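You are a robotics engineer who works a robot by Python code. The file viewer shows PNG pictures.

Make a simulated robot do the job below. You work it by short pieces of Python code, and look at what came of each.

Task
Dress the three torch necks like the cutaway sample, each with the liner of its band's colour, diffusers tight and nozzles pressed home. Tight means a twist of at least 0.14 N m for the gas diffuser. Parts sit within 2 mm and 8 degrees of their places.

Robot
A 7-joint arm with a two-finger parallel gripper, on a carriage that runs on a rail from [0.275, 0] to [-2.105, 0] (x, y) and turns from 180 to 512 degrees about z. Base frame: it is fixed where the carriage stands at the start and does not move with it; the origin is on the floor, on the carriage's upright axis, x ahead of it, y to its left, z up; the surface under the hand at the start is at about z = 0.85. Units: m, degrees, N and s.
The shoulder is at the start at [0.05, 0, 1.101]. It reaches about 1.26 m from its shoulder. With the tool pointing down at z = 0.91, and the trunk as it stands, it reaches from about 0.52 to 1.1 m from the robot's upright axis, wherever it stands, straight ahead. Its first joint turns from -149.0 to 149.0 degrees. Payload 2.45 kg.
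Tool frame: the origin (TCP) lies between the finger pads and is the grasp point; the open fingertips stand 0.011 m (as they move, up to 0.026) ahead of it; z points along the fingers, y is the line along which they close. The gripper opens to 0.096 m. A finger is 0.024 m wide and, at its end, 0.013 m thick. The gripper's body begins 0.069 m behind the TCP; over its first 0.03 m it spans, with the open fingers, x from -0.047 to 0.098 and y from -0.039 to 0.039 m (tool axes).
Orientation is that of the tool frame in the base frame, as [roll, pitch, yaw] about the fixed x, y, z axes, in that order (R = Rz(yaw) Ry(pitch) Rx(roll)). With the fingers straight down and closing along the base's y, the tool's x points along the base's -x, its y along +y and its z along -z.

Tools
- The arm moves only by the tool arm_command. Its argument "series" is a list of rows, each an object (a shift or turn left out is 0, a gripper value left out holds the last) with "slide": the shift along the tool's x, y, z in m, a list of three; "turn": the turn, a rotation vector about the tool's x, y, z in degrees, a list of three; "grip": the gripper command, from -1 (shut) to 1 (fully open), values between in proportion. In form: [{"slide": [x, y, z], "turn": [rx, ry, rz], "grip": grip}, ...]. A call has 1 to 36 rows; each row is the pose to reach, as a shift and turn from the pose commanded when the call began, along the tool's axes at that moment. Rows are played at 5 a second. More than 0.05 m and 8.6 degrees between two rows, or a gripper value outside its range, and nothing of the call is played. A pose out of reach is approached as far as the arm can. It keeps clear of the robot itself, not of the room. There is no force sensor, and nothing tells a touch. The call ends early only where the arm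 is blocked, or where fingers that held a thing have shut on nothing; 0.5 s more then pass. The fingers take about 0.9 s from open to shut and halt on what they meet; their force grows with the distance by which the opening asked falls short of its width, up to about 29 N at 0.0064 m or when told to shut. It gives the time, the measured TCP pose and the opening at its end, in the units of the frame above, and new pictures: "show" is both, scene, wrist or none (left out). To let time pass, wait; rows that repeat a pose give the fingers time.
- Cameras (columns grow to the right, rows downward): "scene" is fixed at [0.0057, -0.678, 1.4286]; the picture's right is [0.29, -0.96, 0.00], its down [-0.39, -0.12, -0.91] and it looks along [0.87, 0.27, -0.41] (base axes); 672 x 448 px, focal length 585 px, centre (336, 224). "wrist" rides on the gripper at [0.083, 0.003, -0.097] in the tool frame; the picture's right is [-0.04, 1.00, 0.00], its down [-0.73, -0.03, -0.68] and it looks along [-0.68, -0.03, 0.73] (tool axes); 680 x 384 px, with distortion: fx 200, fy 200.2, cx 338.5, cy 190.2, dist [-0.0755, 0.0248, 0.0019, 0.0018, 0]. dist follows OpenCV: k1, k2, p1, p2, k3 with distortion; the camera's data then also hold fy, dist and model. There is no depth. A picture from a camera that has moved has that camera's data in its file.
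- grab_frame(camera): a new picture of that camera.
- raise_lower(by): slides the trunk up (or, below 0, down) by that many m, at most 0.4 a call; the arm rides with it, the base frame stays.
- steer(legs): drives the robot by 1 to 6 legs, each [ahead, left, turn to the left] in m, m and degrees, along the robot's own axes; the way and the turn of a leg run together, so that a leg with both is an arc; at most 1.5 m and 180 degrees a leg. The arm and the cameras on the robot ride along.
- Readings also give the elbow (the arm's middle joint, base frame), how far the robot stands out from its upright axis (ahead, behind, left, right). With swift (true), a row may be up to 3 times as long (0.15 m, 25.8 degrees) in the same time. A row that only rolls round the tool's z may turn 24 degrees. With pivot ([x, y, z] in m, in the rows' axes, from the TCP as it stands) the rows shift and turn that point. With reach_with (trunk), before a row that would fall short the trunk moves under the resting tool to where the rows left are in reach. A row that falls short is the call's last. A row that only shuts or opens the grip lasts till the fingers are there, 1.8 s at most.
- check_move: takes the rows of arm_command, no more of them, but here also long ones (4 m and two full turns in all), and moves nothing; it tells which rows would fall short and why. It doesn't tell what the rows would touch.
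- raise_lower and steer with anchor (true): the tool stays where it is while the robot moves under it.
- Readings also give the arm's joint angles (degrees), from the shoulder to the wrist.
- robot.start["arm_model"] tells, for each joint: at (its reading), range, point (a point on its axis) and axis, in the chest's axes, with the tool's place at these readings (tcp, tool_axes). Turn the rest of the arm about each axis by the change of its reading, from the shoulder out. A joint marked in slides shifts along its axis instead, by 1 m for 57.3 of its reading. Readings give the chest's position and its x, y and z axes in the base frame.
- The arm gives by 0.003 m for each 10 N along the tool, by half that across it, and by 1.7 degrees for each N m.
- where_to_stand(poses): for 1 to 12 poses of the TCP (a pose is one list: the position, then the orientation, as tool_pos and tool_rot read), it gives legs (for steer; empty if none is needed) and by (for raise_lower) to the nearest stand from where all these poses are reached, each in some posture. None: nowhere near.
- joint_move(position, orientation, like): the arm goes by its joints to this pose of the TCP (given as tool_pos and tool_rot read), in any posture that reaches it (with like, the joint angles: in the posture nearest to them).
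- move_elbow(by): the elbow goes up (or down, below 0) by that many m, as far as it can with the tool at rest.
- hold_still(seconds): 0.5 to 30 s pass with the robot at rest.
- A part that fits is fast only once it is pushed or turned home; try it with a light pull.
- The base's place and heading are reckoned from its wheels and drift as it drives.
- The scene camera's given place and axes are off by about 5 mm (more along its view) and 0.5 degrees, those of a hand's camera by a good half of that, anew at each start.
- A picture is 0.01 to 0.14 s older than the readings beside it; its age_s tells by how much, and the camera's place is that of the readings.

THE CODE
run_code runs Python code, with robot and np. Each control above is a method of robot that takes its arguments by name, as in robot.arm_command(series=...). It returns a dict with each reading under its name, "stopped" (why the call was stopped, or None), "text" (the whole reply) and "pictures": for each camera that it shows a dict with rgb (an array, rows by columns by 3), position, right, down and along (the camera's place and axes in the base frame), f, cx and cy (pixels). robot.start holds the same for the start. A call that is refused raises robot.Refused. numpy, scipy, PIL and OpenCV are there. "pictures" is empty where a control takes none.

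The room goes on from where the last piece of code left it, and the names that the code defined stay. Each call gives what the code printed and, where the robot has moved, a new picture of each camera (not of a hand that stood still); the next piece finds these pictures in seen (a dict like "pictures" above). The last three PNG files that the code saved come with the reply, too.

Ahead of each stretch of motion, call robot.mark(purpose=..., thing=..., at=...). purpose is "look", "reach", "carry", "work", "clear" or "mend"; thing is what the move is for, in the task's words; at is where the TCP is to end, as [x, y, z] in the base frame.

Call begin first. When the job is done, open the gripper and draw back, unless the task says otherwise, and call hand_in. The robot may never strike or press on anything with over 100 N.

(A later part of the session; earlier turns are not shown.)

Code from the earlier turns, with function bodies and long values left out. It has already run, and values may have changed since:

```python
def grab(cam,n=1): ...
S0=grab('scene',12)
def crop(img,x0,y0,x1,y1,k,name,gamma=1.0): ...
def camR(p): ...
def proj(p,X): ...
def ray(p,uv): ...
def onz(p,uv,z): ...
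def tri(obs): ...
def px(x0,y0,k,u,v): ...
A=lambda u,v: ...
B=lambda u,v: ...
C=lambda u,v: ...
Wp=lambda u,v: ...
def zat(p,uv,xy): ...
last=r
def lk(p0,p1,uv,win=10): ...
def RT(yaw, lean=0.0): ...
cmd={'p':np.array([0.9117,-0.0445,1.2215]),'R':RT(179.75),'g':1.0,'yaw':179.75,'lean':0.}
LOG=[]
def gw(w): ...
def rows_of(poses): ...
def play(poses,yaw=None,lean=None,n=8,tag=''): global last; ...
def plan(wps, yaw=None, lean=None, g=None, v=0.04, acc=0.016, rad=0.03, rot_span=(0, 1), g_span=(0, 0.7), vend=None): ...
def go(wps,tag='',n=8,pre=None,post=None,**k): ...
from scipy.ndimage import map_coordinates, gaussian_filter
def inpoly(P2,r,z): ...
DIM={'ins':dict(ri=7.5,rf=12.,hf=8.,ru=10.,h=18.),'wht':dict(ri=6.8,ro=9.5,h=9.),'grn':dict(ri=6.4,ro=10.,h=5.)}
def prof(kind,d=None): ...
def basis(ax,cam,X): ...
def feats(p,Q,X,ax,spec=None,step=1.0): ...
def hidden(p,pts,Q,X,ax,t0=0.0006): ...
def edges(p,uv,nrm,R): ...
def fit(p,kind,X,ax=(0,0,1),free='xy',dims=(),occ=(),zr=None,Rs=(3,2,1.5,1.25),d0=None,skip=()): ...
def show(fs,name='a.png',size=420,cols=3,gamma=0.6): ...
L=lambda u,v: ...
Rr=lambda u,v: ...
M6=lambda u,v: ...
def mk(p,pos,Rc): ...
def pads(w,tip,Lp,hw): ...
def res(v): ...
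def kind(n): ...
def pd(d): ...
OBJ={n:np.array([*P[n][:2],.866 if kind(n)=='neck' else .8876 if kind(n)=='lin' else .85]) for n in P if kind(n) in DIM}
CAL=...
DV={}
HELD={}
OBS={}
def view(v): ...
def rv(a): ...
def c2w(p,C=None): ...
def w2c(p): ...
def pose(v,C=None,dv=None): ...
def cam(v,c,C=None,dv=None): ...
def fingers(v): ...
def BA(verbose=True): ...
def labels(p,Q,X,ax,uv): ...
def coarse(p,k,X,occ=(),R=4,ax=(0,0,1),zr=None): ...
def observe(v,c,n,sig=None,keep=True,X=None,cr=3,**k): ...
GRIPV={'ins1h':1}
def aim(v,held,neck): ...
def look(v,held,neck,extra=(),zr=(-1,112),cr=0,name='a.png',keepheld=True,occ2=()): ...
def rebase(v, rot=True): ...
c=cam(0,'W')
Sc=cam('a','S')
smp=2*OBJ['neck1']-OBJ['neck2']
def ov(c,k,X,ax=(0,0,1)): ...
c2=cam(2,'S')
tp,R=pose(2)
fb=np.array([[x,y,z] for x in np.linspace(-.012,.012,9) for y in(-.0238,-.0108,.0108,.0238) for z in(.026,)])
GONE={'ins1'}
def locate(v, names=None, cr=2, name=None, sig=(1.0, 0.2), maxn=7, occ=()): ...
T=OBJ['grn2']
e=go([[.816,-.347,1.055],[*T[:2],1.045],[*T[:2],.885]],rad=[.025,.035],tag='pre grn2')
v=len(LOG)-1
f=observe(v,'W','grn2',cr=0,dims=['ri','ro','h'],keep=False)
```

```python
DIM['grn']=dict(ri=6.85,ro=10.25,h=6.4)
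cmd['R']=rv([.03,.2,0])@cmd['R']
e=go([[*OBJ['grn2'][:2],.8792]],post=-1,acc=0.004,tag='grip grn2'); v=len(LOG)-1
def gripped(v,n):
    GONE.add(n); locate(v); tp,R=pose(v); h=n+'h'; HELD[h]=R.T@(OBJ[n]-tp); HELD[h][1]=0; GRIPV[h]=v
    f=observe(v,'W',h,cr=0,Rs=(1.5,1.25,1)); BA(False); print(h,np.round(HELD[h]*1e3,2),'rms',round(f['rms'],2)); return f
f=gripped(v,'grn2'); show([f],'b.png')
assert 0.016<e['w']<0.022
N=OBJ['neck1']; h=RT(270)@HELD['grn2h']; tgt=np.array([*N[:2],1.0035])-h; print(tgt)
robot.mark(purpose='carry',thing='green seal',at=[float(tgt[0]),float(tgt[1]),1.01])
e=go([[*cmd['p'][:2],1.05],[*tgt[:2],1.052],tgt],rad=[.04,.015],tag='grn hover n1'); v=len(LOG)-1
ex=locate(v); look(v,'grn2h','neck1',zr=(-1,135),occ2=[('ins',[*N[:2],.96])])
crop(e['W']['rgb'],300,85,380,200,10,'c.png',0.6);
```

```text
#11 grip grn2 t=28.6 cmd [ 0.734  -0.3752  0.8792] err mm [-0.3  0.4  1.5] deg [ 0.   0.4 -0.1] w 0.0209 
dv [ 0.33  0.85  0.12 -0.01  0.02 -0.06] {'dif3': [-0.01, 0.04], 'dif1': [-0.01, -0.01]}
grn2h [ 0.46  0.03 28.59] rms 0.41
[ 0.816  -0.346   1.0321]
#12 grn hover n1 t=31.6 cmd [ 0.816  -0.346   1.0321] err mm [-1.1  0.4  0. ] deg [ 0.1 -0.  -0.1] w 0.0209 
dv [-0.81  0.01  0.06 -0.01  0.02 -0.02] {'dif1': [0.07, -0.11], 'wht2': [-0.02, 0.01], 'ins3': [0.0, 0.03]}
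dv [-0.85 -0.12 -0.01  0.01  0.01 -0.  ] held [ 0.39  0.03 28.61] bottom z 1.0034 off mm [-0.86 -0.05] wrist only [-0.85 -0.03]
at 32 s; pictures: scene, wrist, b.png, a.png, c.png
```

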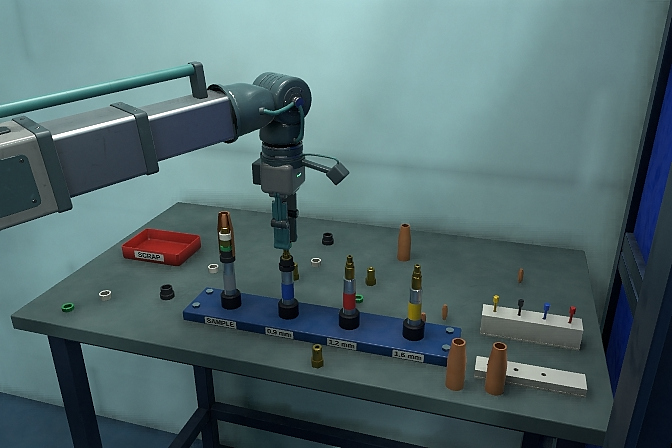

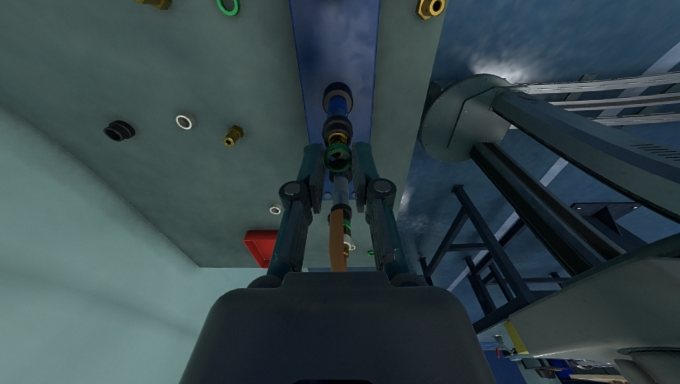

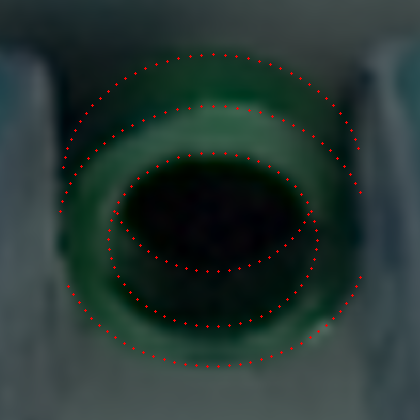

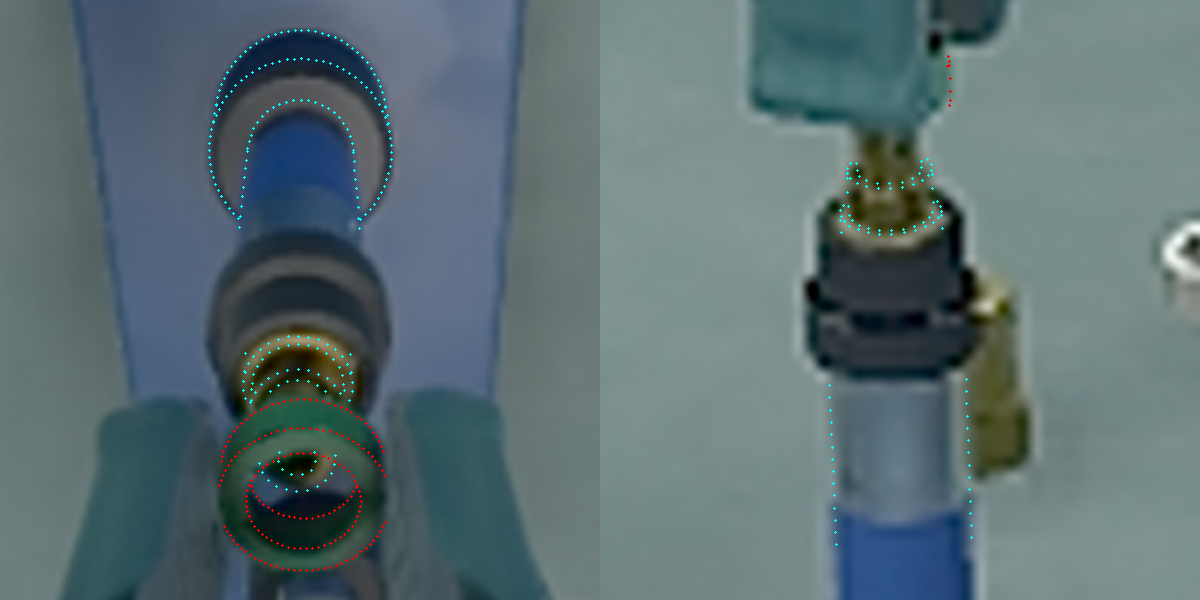

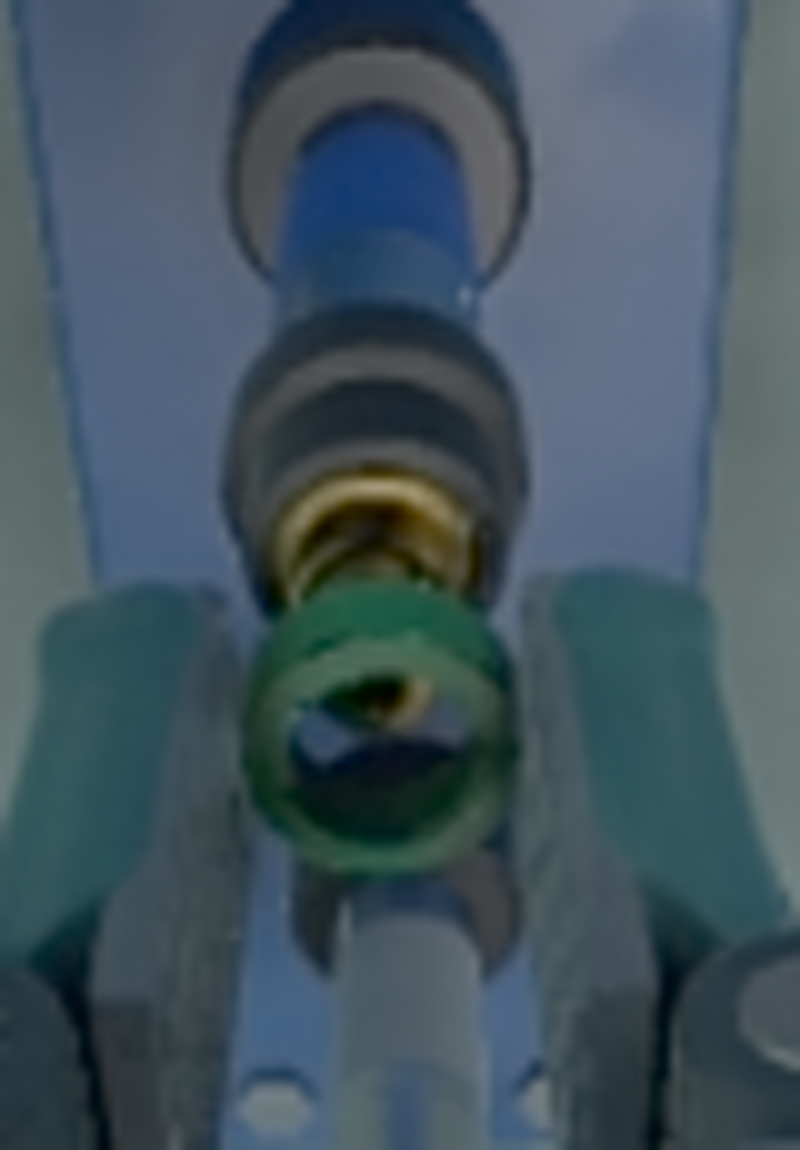

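```python
def tilt():
    a=np.array(last['chest axes']); return round(float(np.hypot(a[0,2],a[1,2]))*1e4,1)
e=go([cmd['p']+[0,0,-.013]],acc=0.003,v=.006,tag='grn above step'); v=len(LOG)-1
ex=locate(v); off=look(v,'grn2h','neck1',zr=(-1,135),occ2=[('ins',[*N[:2],.96])]); print(tilt())
crop(e['W']['rgb'],300,85,380,200,8,'c.png',0.6);
```

```text
#13 grn above step t=32.8 cmd [ 0.816  -0.346   1.0191] err mm [0.3 0.3 2.5] deg [ 0.1  0.1 -0.1] w 0.0209 
dv [-0.06  0.36  0.52  0.05 -0.11 -0.03] {'dif1': [0.02, -0.01], 'wht2': [0.01, 0.02], 'ins3': [-0.01, 0.02]}
dv [-0.1   0.55  0.75  0.01 -0.08 -0.05] held [ 0.37  0.03 28.62] bottom z 0.9912 off mm [-0.08  0.64] wrist only [-0.09  0.71]
0.0
at 33 s; pictures: scene, wrist, a.png, c.png
```

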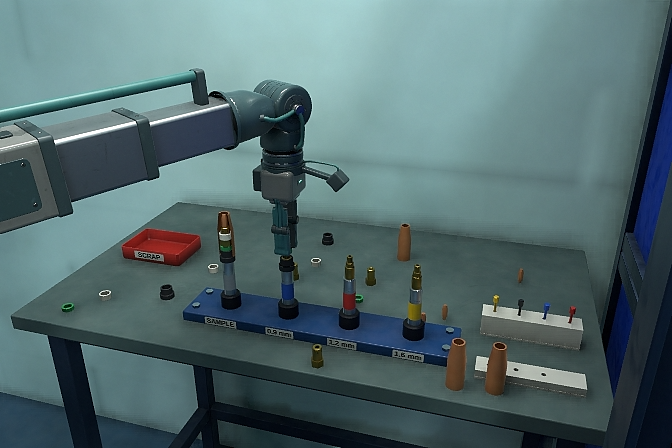

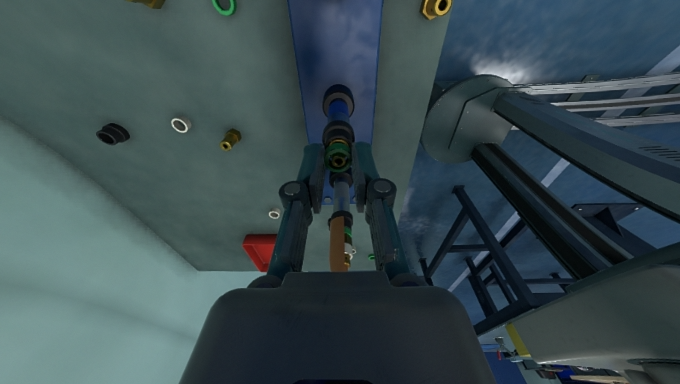

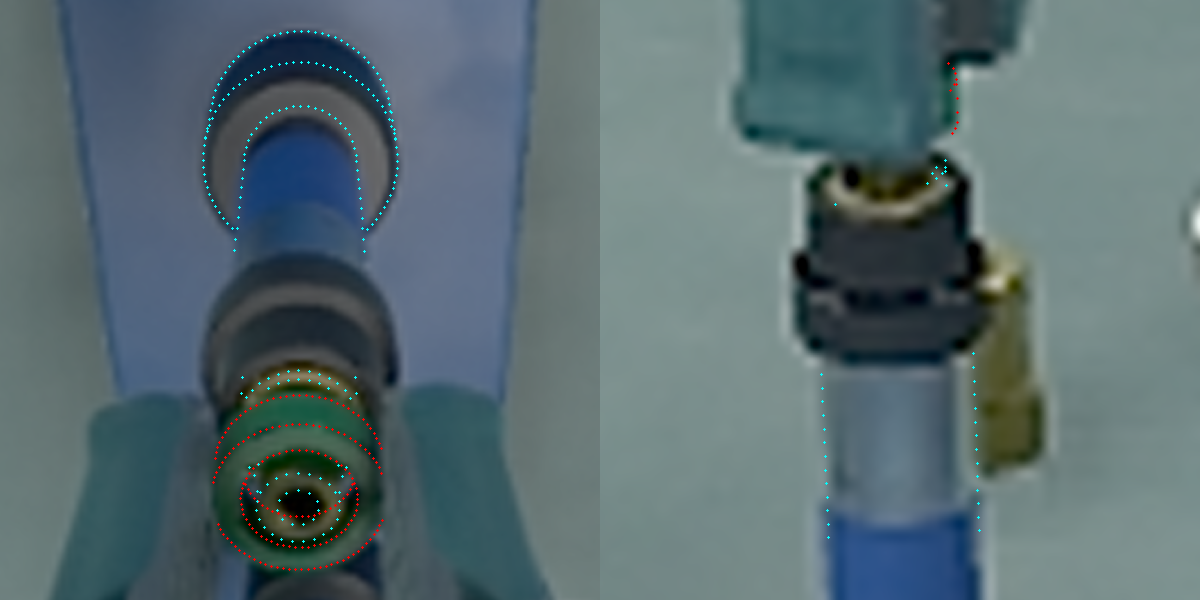

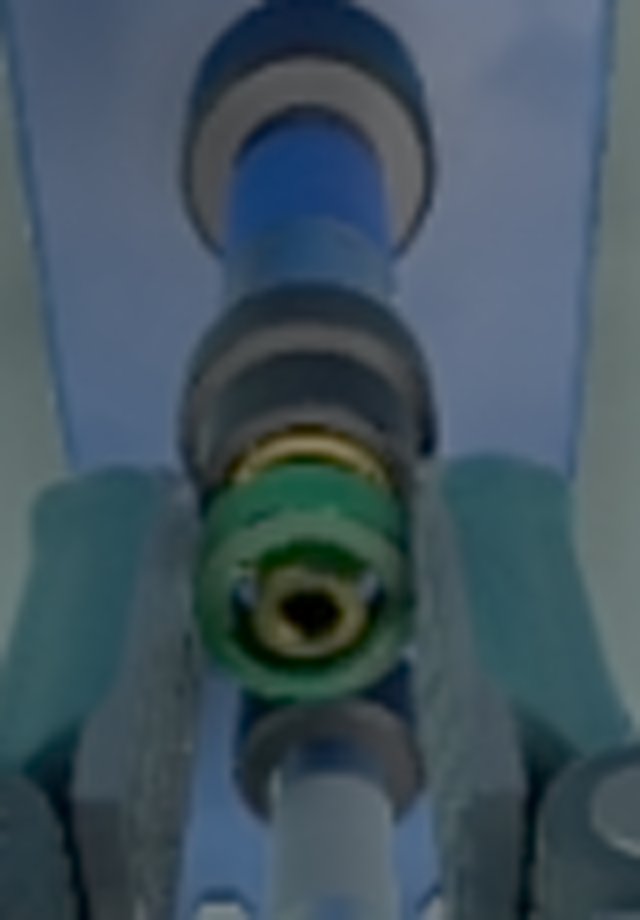

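```python
HPRI={'axs':([0,0,10.],[.3,.01,.01])}; HELD['axs']=np.array([0,0,.01])
def BA(verbose=True,iters=3):
    vs=sorted({o[0] for o in OBS if o[1]=='W' or o[2] in HELD},key=str); ns=sorted({o[2] for o in OBS if o[2] not in HELD}); hs=sorted({o[2] for o in OBS if o[2] in HELD})
    x0=np.r_[CAL['cw']*1e3,CAL['rw'],CAL['cs']*1e3,CAL['rs'],CAL['G'],CAL['zt']*1e3,CAL['zn']*1e3,CAL['zl']*1e3,np.concatenate([DV.get(v,np.zeros(6)) for v in vs]),np.concatenate([OBJ[n][:2]*1e3 for n in ns]),np.concatenate([HELD[n]*1e3 for n in hs])]
    iv={v:17+6*i for i,v in enumerate(vs)}; io={n:17+6*len(vs)+2*i for i,n in enumerate(ns)}; ih={n:17+6*len(vs)+2*len(ns)+3*i for i,n in enumerate(hs)}
    zk=lambda n:{'neck':'zn','lin':'zl'}.get(kind(n),'zt')
    def un(x): return dict(cw=x[:3]/1e3,rw=x[3:6],cs=x[6:9]/1e3,rs=x[9:12],G=x[12:14],zt=x[14]/1e3,zn=x[15]/1e3,zl=x[16]/1e3)
    def one(key,x):
        v,c,n=key; o=OBS[key]; C=un(x); dv=x[iv[v]:iv[v]+6] if v in iv else np.zeros(6); p=cam(v,c,C,dv)
        if n in ih: tp,R=pose(v,C,dv); X=tp+R@x[ih[n]:ih[n]+3]/1e3
        else: X=np.r_[x[io[n]:io[n]+2]/1e3,C[zk(n)]]
        q=proj(p,np.array([X+[0,0,o['zc']],X+[0,0,o['zc']+.001]])); t=q[1]-q[0]; t/=np.linalg.norm(t); d=q[0]-o['uv']
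        return np.array([d[0]*t[1]-d[1]*t[0],d@t])/o['sig']
    mu=x0.copy(); sg=np.full(len(x0),100.)
    mu[:17]=np.r_[83,3,-97,0,0,0,S0['position']*1e3,0,0,0,0,0,850,870,888]; sg[:17]=[2.5,2.5,1.,.4,.4,.4,8,6,6,.6,.6,.6,.04,.04,3,10,10]
    for v in vs: a,b=view(v).get('sig',(.5,.08)); mu[iv[v]:iv[v]+6]=0; sg[iv[v]:iv[v]+6]=[a]*3+[b]*3
    for n in hs:
        mu[ih[n]+1]=0; sg[ih[n]+1]=.2
        if n in HPRI: mu[ih[n]:ih[n]+3],sg[ih[n]:ih[n]+3]=HPRI[n]
    x=x0.copy()
    for it in range(iters):
        H=np.diag(1/sg**2); g=(x-mu)/sg**2
        for key in OBS:
            v,c,n=key; r0=one(key,x); idx=list(range(0,6) if c=='W' else range(6,12))+[12,13]+(list(range(iv[v],iv[v]+6)) if v in iv else [])+(list(range(ih[n],ih[n]+3)) if n in ih else [io[n],io[n]+1,14+['zt','zn','zl'].index(zk(n))])
            J=OBS[key].get('J')
            if J is None or J.shape[1]!=len(idx):
                J=np.zeros((2,len(idx)))
                for a,i in enumerate(idx): y=x.copy(); y[i]+=1e-3; J[:,a]=(one(key,y)-r0)/1e-3
                OBS[key]['J']=J
            w=1/(1+(r0/2.5)**2) if it else np.ones(2); H[np.ix_(idx,idx)]+=J.T@(J*w[:,None]); g[idx]+=J.T@(w*r0)
        for n in hs:
            if n in GRIPV and GRIPV[n] in iv:
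                v=GRIPV[n]; idx=[12,13,14,16]+list(range(iv[v],iv[v]+6))+list(range(ih[n],ih[n]+3))
                def f(x): tp,R=pose(v,un(x),x[iv[v]:iv[v]+6]); return ((tp*1e3+R@x[ih[n]:ih[n]+3])[2]-x[16 if kind(n)=='lin' else 14])/.15
                r0=f(x); J=np.array([(f(x+1e-3*(np.arange(len(x))==i))-r0)/1e-3 for i in idx]); H[np.ix_(idx,idx)]+=np.outer(J,J); g[idx]+=J*r0
        x=x-np.linalg.solve(H,g)
    CAL.update(un(x)); sd=np.sqrt(np.diag(np.linalg.inv(H)))
    for v in vs: DV[v]=x[iv[v]:iv[v]+6]
    for n in ns: OBJ[n]=np.r_[x[io[n]:io[n]+2]/1e3,CAL[zk(n)]]
    for n in hs: HELD[n]=x[ih[n]:ih[n]+3]/1e3
    R={k:one(k,x)*OBS[k]['sig'] for k in OBS}
    if verbose:
        print('cal',np.round(x[:17],2)); print('sd ',np.round(sd[:17],2))
        print('bad',{k:np.round(r,2).tolist() for k,r in R.items() if np.abs(r/OBS[k]['sig']).max()>3.5})
    return R
def midline(v,keep=True):
    c=cam(v,'S'); tp,R=pose(v); w=view(v)['w']; z=np.linspace(-.008,.012,15); offs=[]
    a=proj(c,tp+np.array([[0,0,0],[0,0,.01]])@R.T); t=(a[1]-a[0])/np.linalg.norm(a[1]-a[0]); n=np.array([t[1],-t[0]])
    cs=[(sx*.011,sy*(w/2+.008)) for sx in(-1,1) for sy in(-1,1)]; u=[(proj(c,tp+R@[x,y,0])-a[0])@n for x,y in cs]
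    for k in(np.argmin(u),np.argmax(u)):
        uv=proj(c,tp+np.array([[*cs[k],zz] for zz in z])@R.T); o,wt=edges(c,uv,np.tile(n,(len(z),1)),2.0); o=np.sort(o[wt>0.2]); offs.append(o[len(o)//5:len(o)-len(o)//5].mean() if len(o)>4 else np.nan)
    if keep and np.isfinite(offs).all(): OBS[(v,'S','axs')]=dict(zc=0.,uv=a[1]+n*np.mean(offs),sig=np.array([.1,1e3]))
    return np.round(offs,2)
for v in [2,3,4,5,6,7,8,12,13]: print(v,midline(v))
Rz=BA(); print(HELD['axs']*1e3,{k[0]:round(float(r[0]),2) for k,r in Rz.items() if k[2]=='axs'})
for v,h in[(3,'ins1h'),(7,'ins1k'),(8,'ins1k'),(12,'grn2h'),(13,'grn2h')]:
    tp,R=pose(v); print(v,np.round(DV[v],2),(tp+R@HELD[h]-OBJ['neck1'])*1e3)
```

```text
2 [-0.49  1.21]
3 [-0.12  1.41]
4 [0.03 1.33]
5 [-0.53  1.05]
6 [-0.68  0.61]
7 [-0.61  0.85]
8 [-0.57  1.16]
12 [-0.37  1.03]
13 [-0.    1.64]
cal [  81.69    2.98  -96.96    0.33   -0.42    0.25    6.2  -681.27 1427.88   -0.23    0.03   -0.01   -0.02    0.01  850.5   869.99  887.94]
sd  [0.42 0.22 0.93 0.08 0.07 0.09 1.67 1.47 1.76 0.08 0.09 0.05 0.04 0.04 1.03 1.1  9.46]
bad {}
[ 0.1552 -0.0001 10.    ] {2: -0.02, 3: 0.09, 4: 0.03, 5: -0.02, 6: -0.04, 7: -0.03, 8: -0.01, 12: -0.01, 13: 0.05}
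3 [ 0.57 -0.44 -0.23  0.05  0.02 -0.02] [  1.1879  -1.0258 115.1153]
7 [-0.01  0.09 -0.24 -0.19 -0.32 -0.  ] [ -0.49     0.2666 107.0282]
8 [-0.13  0.16  1.99  0.09  0.24  0.01] [-0.2639  0.1034 89.8913]
12 [-0.92  0.03 -0.18 -0.03 -0.02 -0.01] [ -0.8687   0.1948 133.0623]
13 [ 0.02  0.    1.28  0.15  0.02 -0.03] [  0.0553   0.2436 121.5166]
at 33 s; pictures: none, as the robot has not moved
```

```python
def look(v,held,neck,zr=(-1,135),name='a.png',keepheld=True,occ2=(),sheld=False,mid=True):
    ex=locate(v)
    if mid: midline(v)
    for it in range(2):
        tp,R=pose(v); oc=[(kind(held),tp+R@HELD[held])]+list(occ2)
        fs=[[observe(v,'W',held,cr=0,keep=keepheld),observe(v,'W',neck,occ=oc,cr=0,zr=zr,Rs=(1.5,1.25,1),sig=(.1,.3))]]
        if sheld: observe(v,'S',held,cr=0)
        BA(False,2)
    try: fs.append([observe(v,'S',held,cr=0,keep=False),observe(v,'S',neck,occ=oc,cr=0,zr=(75,zr[1]),keep=False)])
    except Exception as ex: pass
    tp,R=pose(v); X=tp+R@HELD[held]
    print('dv',np.round(DV[v],2),'held',np.round(HELD[held]*1e3,2),'bottom z %.4f'%X[2],'OFF mm',np.round((X-OBJ[neck])[:2]*1e3,2),'wrist only',np.round((fs[0][0]['X']-fs[0][1]['X'])[:2]*1e3,2),'tilt',tilt())
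    show(fs,name,size=500); return (X-OBJ[neck])[:2]
e=go([cmd['p']+[0,-.0002,-.0105]],acc=0.002,v=.004,tag='grn seat'); v=len(LOG)-1
off=look(v,'grn2h','neck1',occ2=[('ins',[*N[:2],.96])],keepheld=False)
```

```text
#14 grn seat t=34.0 cmd [ 0.816  -0.3462  1.0086] err mm [-0.7 -1.   4.6] deg [ 0.1  0.1 -0.1] w 0.0209 
dv [-0.1   0.59  1.31  0.07 -0.23 -0.07] {'dif1': [0.12, -0.04], 'wht2': [-0.02, 0.11], 'ins3': [-0.01, 0.01]}
dv [-0.45 -0.12  1.95  0.16 -0.18 -0.02] held [-0.31  0.04 28.85] bottom z 0.9817 OFF mm [-0.35 -0.05] wrist only [-0.35  0.4 ] tilt 3.6
at 34 s; pictures: scene, wrist, a.png
```

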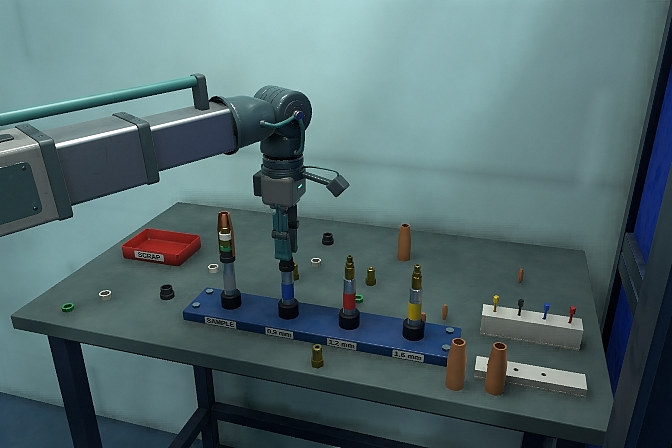

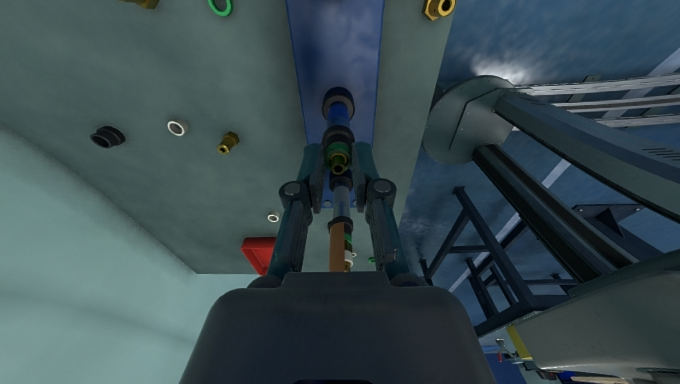

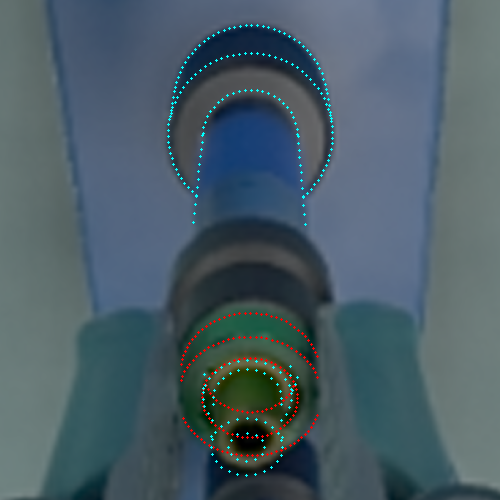

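```python
Rz=BA()
for k in [k for k in OBS if k[0]==14]: OBS.pop(k)
BA(); print(HELD['grn2h'])
robot.mark(purpose='clear',thing='green seal',at=[0.816,-0.346,1.05])
play([(cmd['p'].copy(),cmd['R'],gw(.029))],n=0,tag='let go')
T=OBJ['linB']; robot.mark(purpose='reach',thing='blue liner',at=[float(T[0]),float(T[1]),0.936])
e=go([[.816,-.3462,1.055],[.89,-.42,1.055],[*T[:2],1.02],[*T[:2],.952]],rad=[.02,.04,.05],yaw=180,rot_span=(.3,.95),tag='pre linB'); v=len(LOG)-1
locate(v,cr=3)
fs=[observe(v,'W',n,cr=4,keep=False) for n in('linY','linK','linB','linR')]
for f in fs: print(f['X'])
show(fs,size=400,cols=4)
crop(e['W']['rgb'],200,90,420,200,7,'b.png',0.7);
```

```text
cal [  81.67    2.99  -96.97    0.33   -0.42    0.25    6.09 -681.19 1427.98   -0.22    0.03   -0.01   -0.02    0.01  850.41  869.86  888.  ]
sd  [0.42 0.22 0.93 0.08 0.07 0.09 1.66 1.46 1.76 0.08 0.09 0.05 0.04 0.04 1.02 1.1  9.46]
bad {}
cal [  81.69    2.98  -96.96    0.33   -0.42    0.25    6.2  -681.27 1427.88   -0.23    0.03   -0.01   -0.02    0.01  850.49  869.99  888.01]
sd  [0.42 0.22 0.93 0.08 0.07 0.09 1.67 1.47 1.76 0.08 0.09 0.05 0.04 0.04 1.03 1.1  9.46]
bad {}
[-0.0003  0.      0.0288]
#15 let go t=34.8 cmd [ 0.816  -0.3462  1.0086] err mm [-0.3  2.3  1.5] deg [ 0.1  0.1 -0.1] w 0.0285 
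#16 pre linB t=39.8 cmd [ 0.8994 -0.7709  0.952 ] err mm [-1.7  0.4 -0.1] deg [ 0.   0.1 -0.1] w 0.0285 
dv [ 0.64  0.49 -0.39 -0.04  0.05  0.05] {'tip2': [-0.02, 0.22], 'tip1': [-0.01, 0.34], 'grn3': [0.02, -0.02], 'dif2': [-0.01, -0.21], 'noz1': [0.03, -0.04], 'wht2': [-0.02, 0.06]}
[ 0.8971 -0.69    0.888 ]
[ 0.8973 -0.7302  0.888 ]
[ 0.8969 -0.7713  0.888 ]
[ 0.897  -0.8116  0.888 ]
at 40 s; pictures: scene, wrist, a.png, b.png
```

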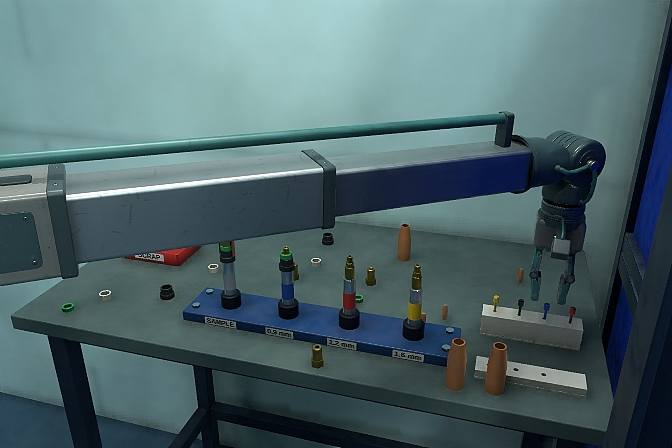

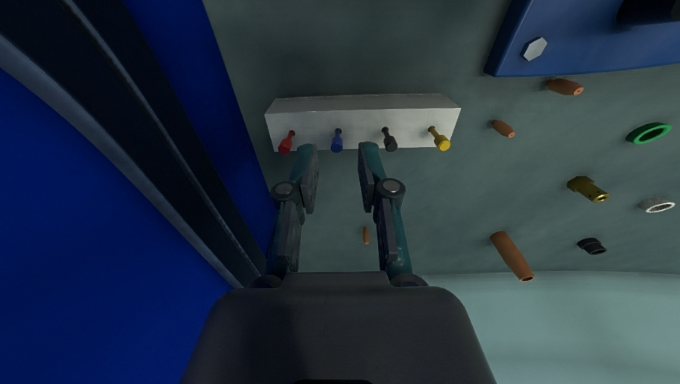

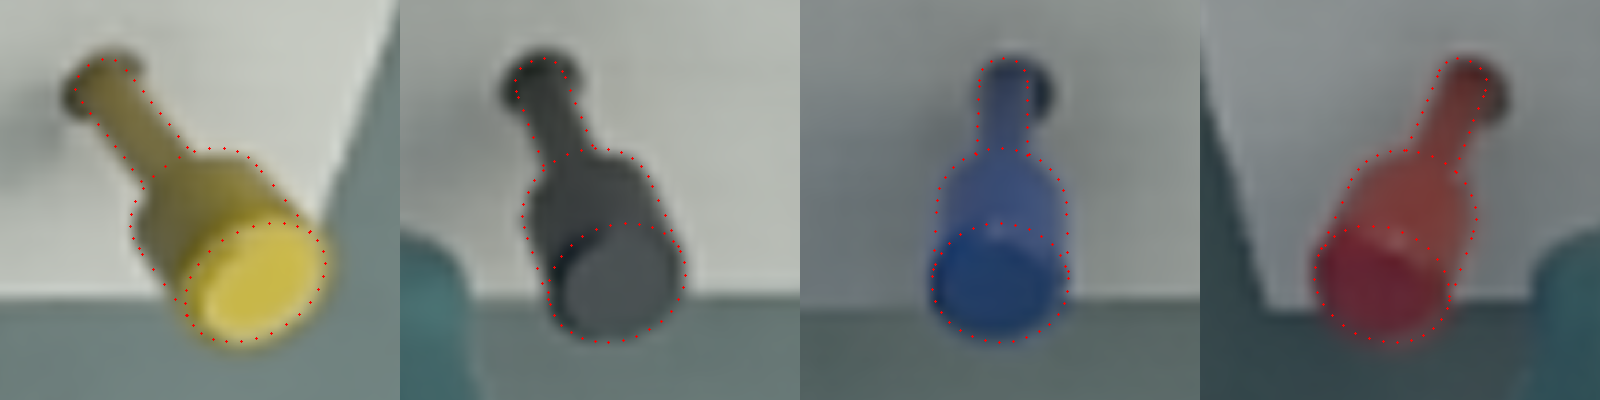

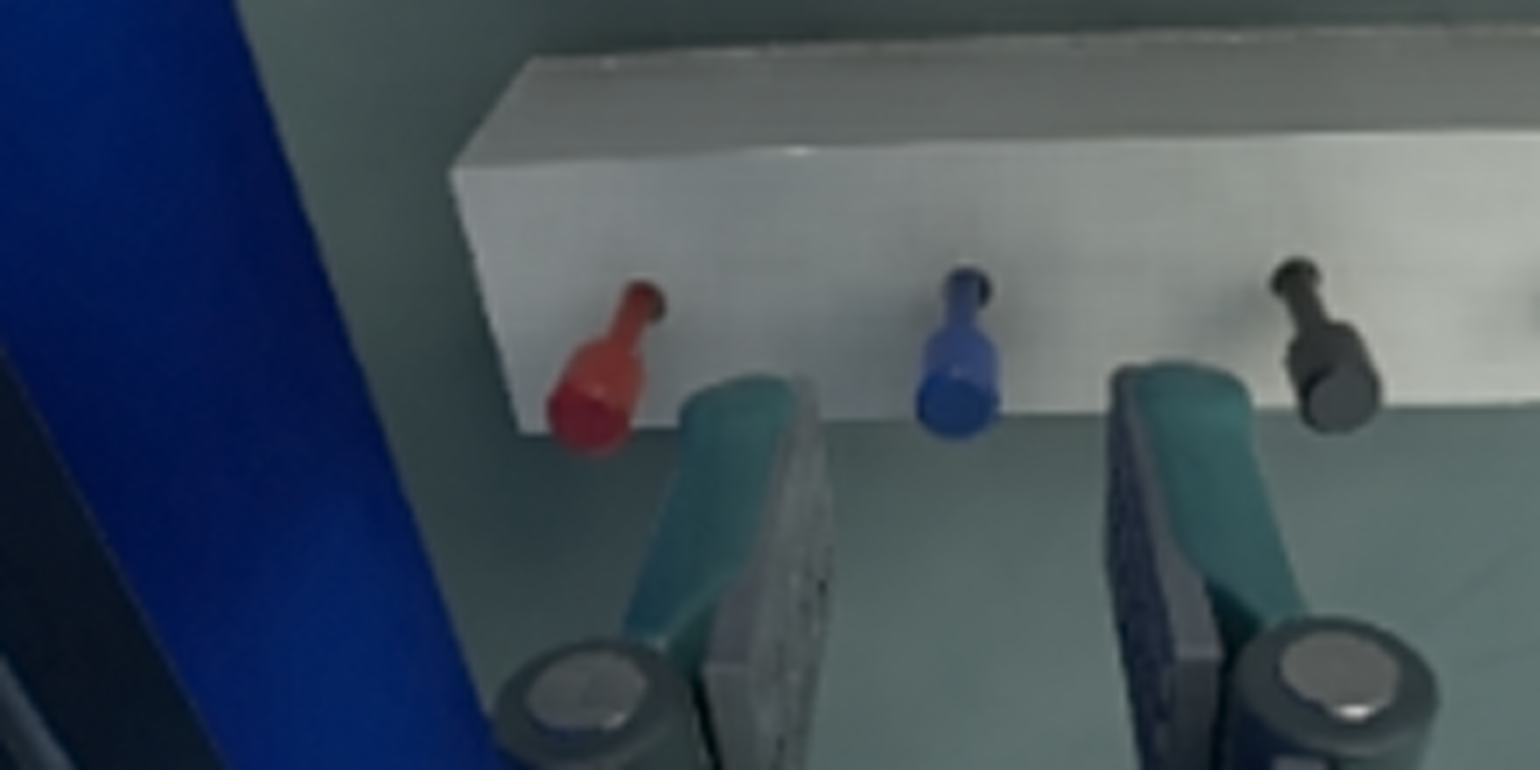

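```python
v=16
for it in range(2):
    fs=[observe(v,'W',n,cr=4 if it==0 else 0) for n in('linY','linK','linB','linR')]; Rz=BA(it==1)
for n in('linY','linK','linB','linR'): print(n,OBJ[n],pd(observe(v,'W',n,cr=0,keep=False,dims=['r0','r1','h0'])['d']))
c=cam(v,'W'); Sc=cam('a','S'); Q7=lambda u,w:px(200,90,7,u,w)
for n,a,b in[('R',Q7(643,303),B(1138,735)),('B',Q7(968,289),B(985,711)),('K',Q7(1295,279),B(836,688)),('FR top',Q7(450,172),B(1219,779)),('BR top',Q7(521,434),B(1213,712)),('FR bot',Q7(530,58),B(1198,898))]:
    X,r=tri([(c,a),(Sc,b)]); print(n,X,r,onz(c,a,CAL['zl']))
for n in OBJ:
    if n not in GONE: print(n,OBJ[n])
# boom thickness from the scene picture
tp,R=pose(v); wr=tp+[0,0,.2166]; sh=np.array([.26,0,1.194])
for uv in[(450,201),(450,146),(200,242),(200,174),(30,280)]:
    d=ray(Sc,uv); u=(wr-sh)/np.linalg.norm(wr-sh); n=np.cross(d,u); n/=np.linalg.norm(n); sol=np.linalg.solve(np.array([u,n,-d]).T,Sc['position']-sh); print(uv,sol,n)
```

```text
cal [  81.65    3.11  -96.95    0.32   -0.37    0.21    4.97 -680.66 1428.21   -0.23   -0.03   -0.04   -0.02    0.02  850.42  869.85  889.09]
sd  [0.37 0.2  0.93 0.07 0.06 0.07 1.31 1.26 1.6  0.07 0.07 0.04 0.03 0.04 1.   1.08 1.05]
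bad {}
linY [ 0.8966 -0.6903  0.8891] {'r0': 1.95, 'h0': 20.13, 'r1': 4.5, 'h': 29.0}
linK [ 0.8968 -0.7303  0.8891] {'r0': 2.06, 'h0': 20.35, 'r1': 4.51, 'h': 29.0}
linB [ 0.8964 -0.7711  0.8891] {'r0': 1.96, 'h0': 20.14, 'r1': 4.44, 'h': 29.0}
linR [ 0.8966 -0.8111  0.8891] {'r0': 1.74, 'h0': 20.07, 'r1': 4.45, 'h': 29.0}
R [ 0.8976 -0.8105  0.8894] [array([-0.0016,  0.0003]), array([-0.0009,  0.0001])] [ 0.8977 -0.8106  0.8891]
B [ 0.8969 -0.7703  0.89  ] [array([-0.178 , -0.0186]), array([-0.0955, -0.024 ])] [ 0.8974 -0.7702  0.8891]
K [ 0.8965 -0.7305  0.8904] [array([-0.1579, -0.0618]), array([-0.0767, -0.0478])] [ 0.8972 -0.7301  0.8891]
FR top [ 0.8794 -0.8298  0.8906] [array([-0.038 ,  0.0112]), array([-0.0203,  0.0045])] [ 0.8799 -0.8303  0.8891]
BR top [ 0.9159 -0.8309  0.8891] [array([-0.3137,  0.1128]), array([-0.1889,  0.0484])] [ 0.9158 -0.8305  0.8891]
FR bot [ 0.8789 -0.8301  0.8523] [array([-0.4888,  0.0992]), array([-0.3052,  0.035 ])] [ 0.8675 -0.8178  0.8891]
ins2 [ 0.8338 -0.0908  0.8504]
ins3 [ 1.147  -0.3121  0.8504]
grn1 [0.7413 0.0591 0.8504]
grn3 [ 0.9256 -0.4419  0.8504]
wht1 [ 0.9521 -0.1262  0.8504]
wht2 [ 1.0391 -0.3206  0.8504]
wht3 [0.796  0.0189 0.8504]
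dif1 [ 0.9712 -0.2971  0.8504]
dif2 [ 0.9951 -0.4498  0.8504]
dif3 [ 0.7212 -0.4308  0.8504]
tip1 [ 0.8704 -0.5736  0.8504]
tip2 [ 0.9083 -0.6062  0.8504]
tip3 [ 1.0861 -0.733   0.8504]
noz1 [ 1.1212 -0.4919  0.8504]
noz2 [ 0.7335 -0.6442  0.8504]
noz3 [ 0.7403 -0.7019  0.8504]
neck1 [ 0.8157 -0.346   0.8698]
neck2 [ 0.8157 -0.4561  0.8698]
neck3 [ 0.816  -0.5659  0.8698]
linY [ 0.8966 -0.6903  0.8891]
linK [ 0.8968 -0.7303  0.8891]
linB [ 0.8964 -0.7711  0.8891]
linR [ 0.8966 -0.8111  0.8891]
(450, 201) [0.786  0.0397 0.8015] [-0.3332 -0.2467 -0.91  ]
(450, 146) [ 0.7955 -0.0336  0.8069] [-0.2562 -0.1814 -0.9494]
(200, 242) [0.4513 0.0462 0.6818] [-0.3398 -0.2523 -0.906 ]
(200, 174) [ 0.4617 -0.0304  0.6843] [-0.2596 -0.1843 -0.948 ]
(30, 280) [0.2762 0.0599 0.6783] [-0.3537 -0.2642 -0.8973]
at 40 s; pictures: none, as the robot has not moved
```

```python
DIM['lin']=dict(r0=2.,h0=20.1,r1=4.5,h=29.)
e=go([[.8958,-.7705,.946],[.8958,-.7705,.9378]],post=-1,acc=0.005,rad=.004,tag='grip linB'); v=len(LOG)-1
f=gripped(v,'linB'); show([f],'b.png'); print(pose(v)[0])
assert 0.005<e['w']<0.012
N=OBJ['neck1']; robot.mark(purpose='carry',thing='blue liner',at=[float(N[0]),float(N[1]),1.029])
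h=RT(270)@HELD['linBh']; xy=N[:2]-h[:2]
e=go([[*cmd['p'][:2],1.06],[.85,-.58,1.112],[*xy,1.112],[*xy,1.093]],rad=[.07,.08,.015],yaw=270,rot_span=(.15,.9),acc=.012,tag='linB hover'); v=len(LOG)-1
crop(e['W']['rgb'],300,60,380,190,8,'a.png',0.6); crop(e['S']['rgb'],250,180,320,290,10,'c.png',0.7);
```

```text
#17 grip linB t=41.4 cmd [ 0.8958 -0.7705  0.9378] err mm [-1.2 -0.1 -0.3] deg [ 0.   0.1 -0.2] w 0.0093 
dv [ 0.8   0.06 -0.   -0.04  0.12 -0.16] {'tip2': [0.02, 0.09], 'tip1': [-0.04, 0.25], 'dif2': [0.09, -0.06], 'noz1': [-0.04, -0.02]}
linBh [ 0.48  0.04 48.76] rms 0.26
[ 0.8966 -0.7705  0.9379]
#18 linB hover t=46.3 cmd [ 0.8157 -0.3454  1.093 ] err mm [ 0.2  0.5 -1.6] deg [-0.1  0.3 -0. ] w 0.0093
at 46 s; pictures: scene, wrist, b.png, a.png, c.png
```

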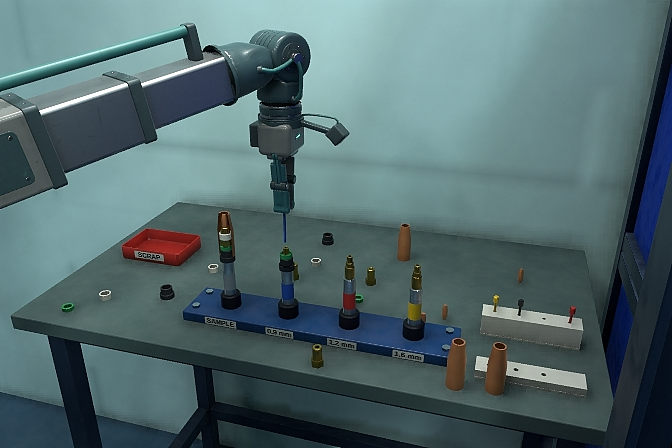

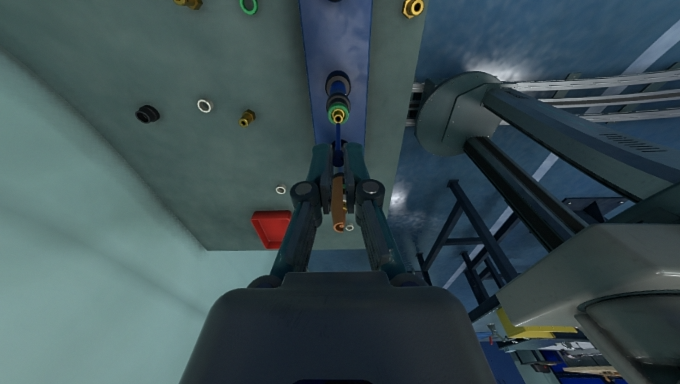

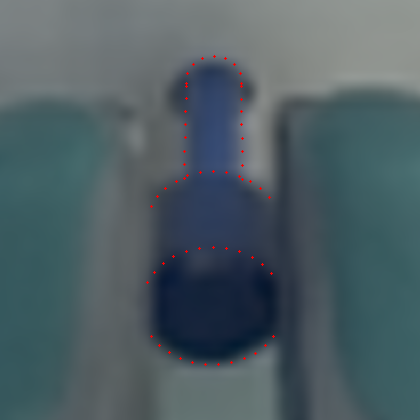

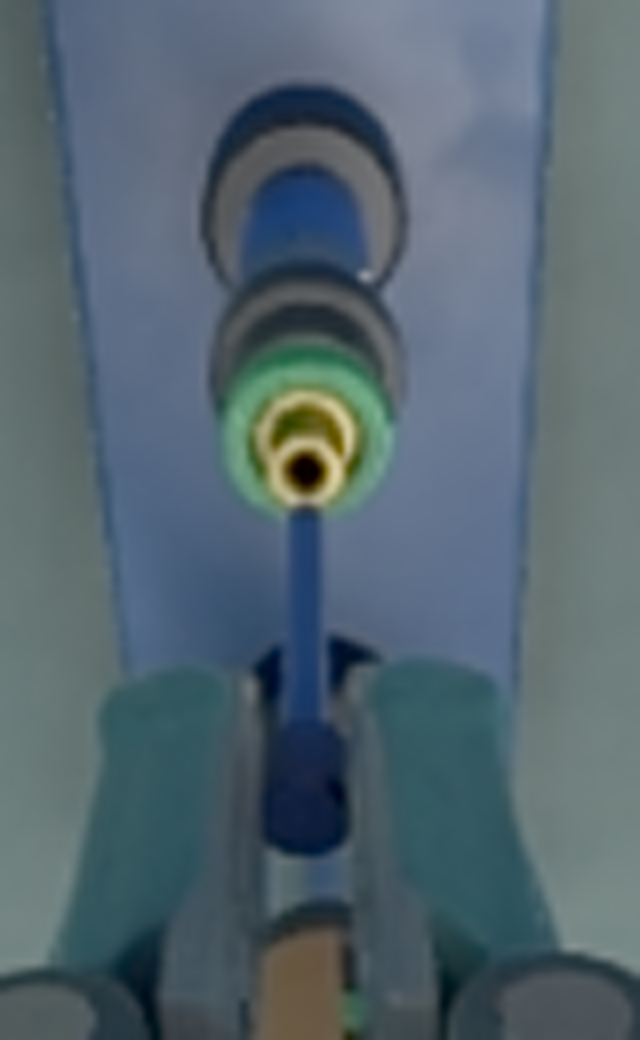

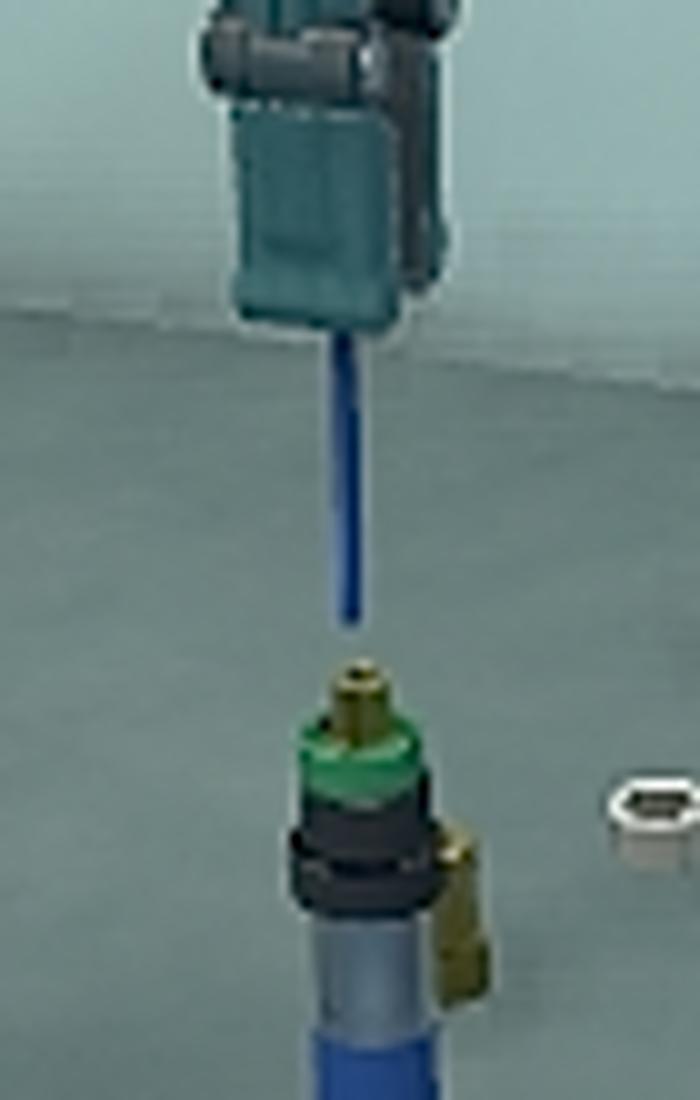

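```python
def lateral(c,X0,zs,r,R=1.5):
    # offsets (m) of a round shaft's midline across the view, at heights zs
    e1,e2,ax=basis((0,0,1),c['position'],np.array(X0)); out=[]; ws=[]
    r=np.broadcast_to(r,np.shape(zs))
    for sg in(-1,1):
        pts=np.array([[X0[0],X0[1],z] for z in zs])+sg*r[:,None]*e2; uv=proj(c,pts); d=proj(c,pts+e2*1e-3)-uv; t=proj(c,pts+[0,0,1e-3])-uv; t/=np.linalg.norm(t,axis=1,keepdims=True); n=t[:,::-1]*[1,-1]; k=(d*n).sum(1)
        o,w=edges(c,uv,n,R); out.append(o/k); ws.append(w)
    return e2,(out[0]+out[1])/2,(out[1]-out[0])/2,np.minimum(*ws)
def blob(c,X0,zs,r,half):
    e1,e2,ax=basis((0,0,1),c['position'],np.array(X0)); im=np.asarray(c['rgb'],np.float32); s=np.linspace(-half,half,61); out=[]
    for z in zs:
        uv=proj(c,np.array([X0[0],X0[1],z])+s[:,None]*e2); I=np.stack([map_coordinates(im[...,k],[uv[:,1],uv[:,0]],order=1) for k in range(3)],-1)
        bg=np.linspace(I[:4].mean(0),I[-4:].mean(0),61); d=I-bg; m=d[np.abs(s)<r*1.3].mean(0); a=np.clip(d@m/(m@m),0.25,1)-.25; out.append((a*s).sum()/a.sum()*1e3)
    return e2,np.array(out)
def liner(v,neck):
    N=OBJ[neck]; tp,R=pose(v); res={}
    for c,z0 in(('W',.043),('S',.04)):
        zs=tp[2]-np.linspace(z0,.079,24); cc=cam(v,c); e2,o,dr,w=lateral(cc,N,zs,.002,1.2); _,b=blob(cc,N,zs,.002,.0045 if c=='W' else .007)
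        zz=(zs-(tp[2]-.083))*1e3; k1=np.polyfit(zz,o,1,w=w+1e-3); k2=np.polyfit(zz,b,1); print(c,'edge',np.round(k1*[57.3,1],2),'blob',np.round(k2*[57.3,1],2),'dr',round(dr.mean(),2)); res[c]=(e2[:2],(k1+k2)/2)
    M=np.array([res[c][0] for c in 'WS']); K=np.linalg.solve(M,np.array([res[c][1] for c in 'WS']))
    print('end off mm',np.round(K[:,1],2),'lean deg (x,y per z)',np.round(K[:,0]*57.3,2)); return K
v=18; ins1=[('ins',[*N[:2],.96]),('grn',[*N[:2],.9815])]
look(v,'linBh','neck1',occ2=ins1,keepheld=False); K=liner(v,'neck1')
tp,R=pose(v); print('end',tri([(cam(v,'W'),px(300,60,8,307,521)),(cam(v,'S'),px(250,180,10,350,622))]),tp)
DIM['ntop']=dict(ri=2.7,ro=4.7,h=10.)
fs=[fit(cam(v,c),'ntop',[*N[:2],.990],Rs=(1,1),dims=['ri','ro'],zr=(2,11)) for c in 'WS']+[fit(cam(7,'W'),'ntop',[*N[:2],.990],Rs=(1,1),dims=['ri','ro'],zr=(9,11))]
for f in fs: print((f['X']-N)*1e3,pd(f['d']))
print(tri([(cam(v,'W'),proj(cam(v,'W'),fs[0]['X']+[0,0,.01])),(cam(v,'S'),proj(cam(v,'S'),fs[1]['X']+[0,0,.01]))]),N)
for z,r in[(np.linspace(.992,.998,6),.0047),(np.linspace(.964,.979,10),.0075),(np.linspace(.905,.925,10),.0104)]: print(np.round(lateral(cam('a','S'),N,z,r)[1].mean(),2))
show(fs,'b.png')
```

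```text
dv [-0.13  0.03 -0.61 -0.01  0.18  0.16] {'dif1': [-0.02, 0.04], 'wht2': [-0.03, 0.0], 'ins3': [0.03, -0.06]}
dv [ 0.08 -0.12 -0.75  0.03  0.19  0.17] held [ 0.47  0.04 48.76] bottom z 1.0435 OFF mm [-0.05 -0.08] wrist only [ 0.28 -0.2 ] tilt 1.0
W edge [-0.02  0.06] blob [-0.06  0.  ] dr -0.1
S edge [-0.17 -0.31] blob [ 0.54 -0.96] dr -0.45
end off mm [0.05 0.7 ] lean deg (x,y per z) [-0.05 -0.22]
end (array([ 0.8155, -0.3445,  1.009 ]), [array([-0.0291, -0.157 ]), array([-0.0807, -0.0369])]) [ 0.8158 -0.3455  1.0922]
[ -0.0636  -0.6551 120.1528] {'ri': 2.76, 'ro': 4.53, 'h': 10.0}
[ -1.7164  -0.4285 120.1528] {'ri': 2.4, 'ro': 4.41, 'h': 10.0}
[ -0.2845  -0.8051 120.1528] {'ri': 2.9, 'ro': 4.65, 'h': 10.0}
(array([ 0.8156, -0.3459,  0.9991]), [array([0.0498, 0.2535]), array([0.1357, 0.0571])]) [ 0.8157 -0.3459  0.8698]
0.13
0.06
0.23
at 46 s; pictures: a.png, b.png
```

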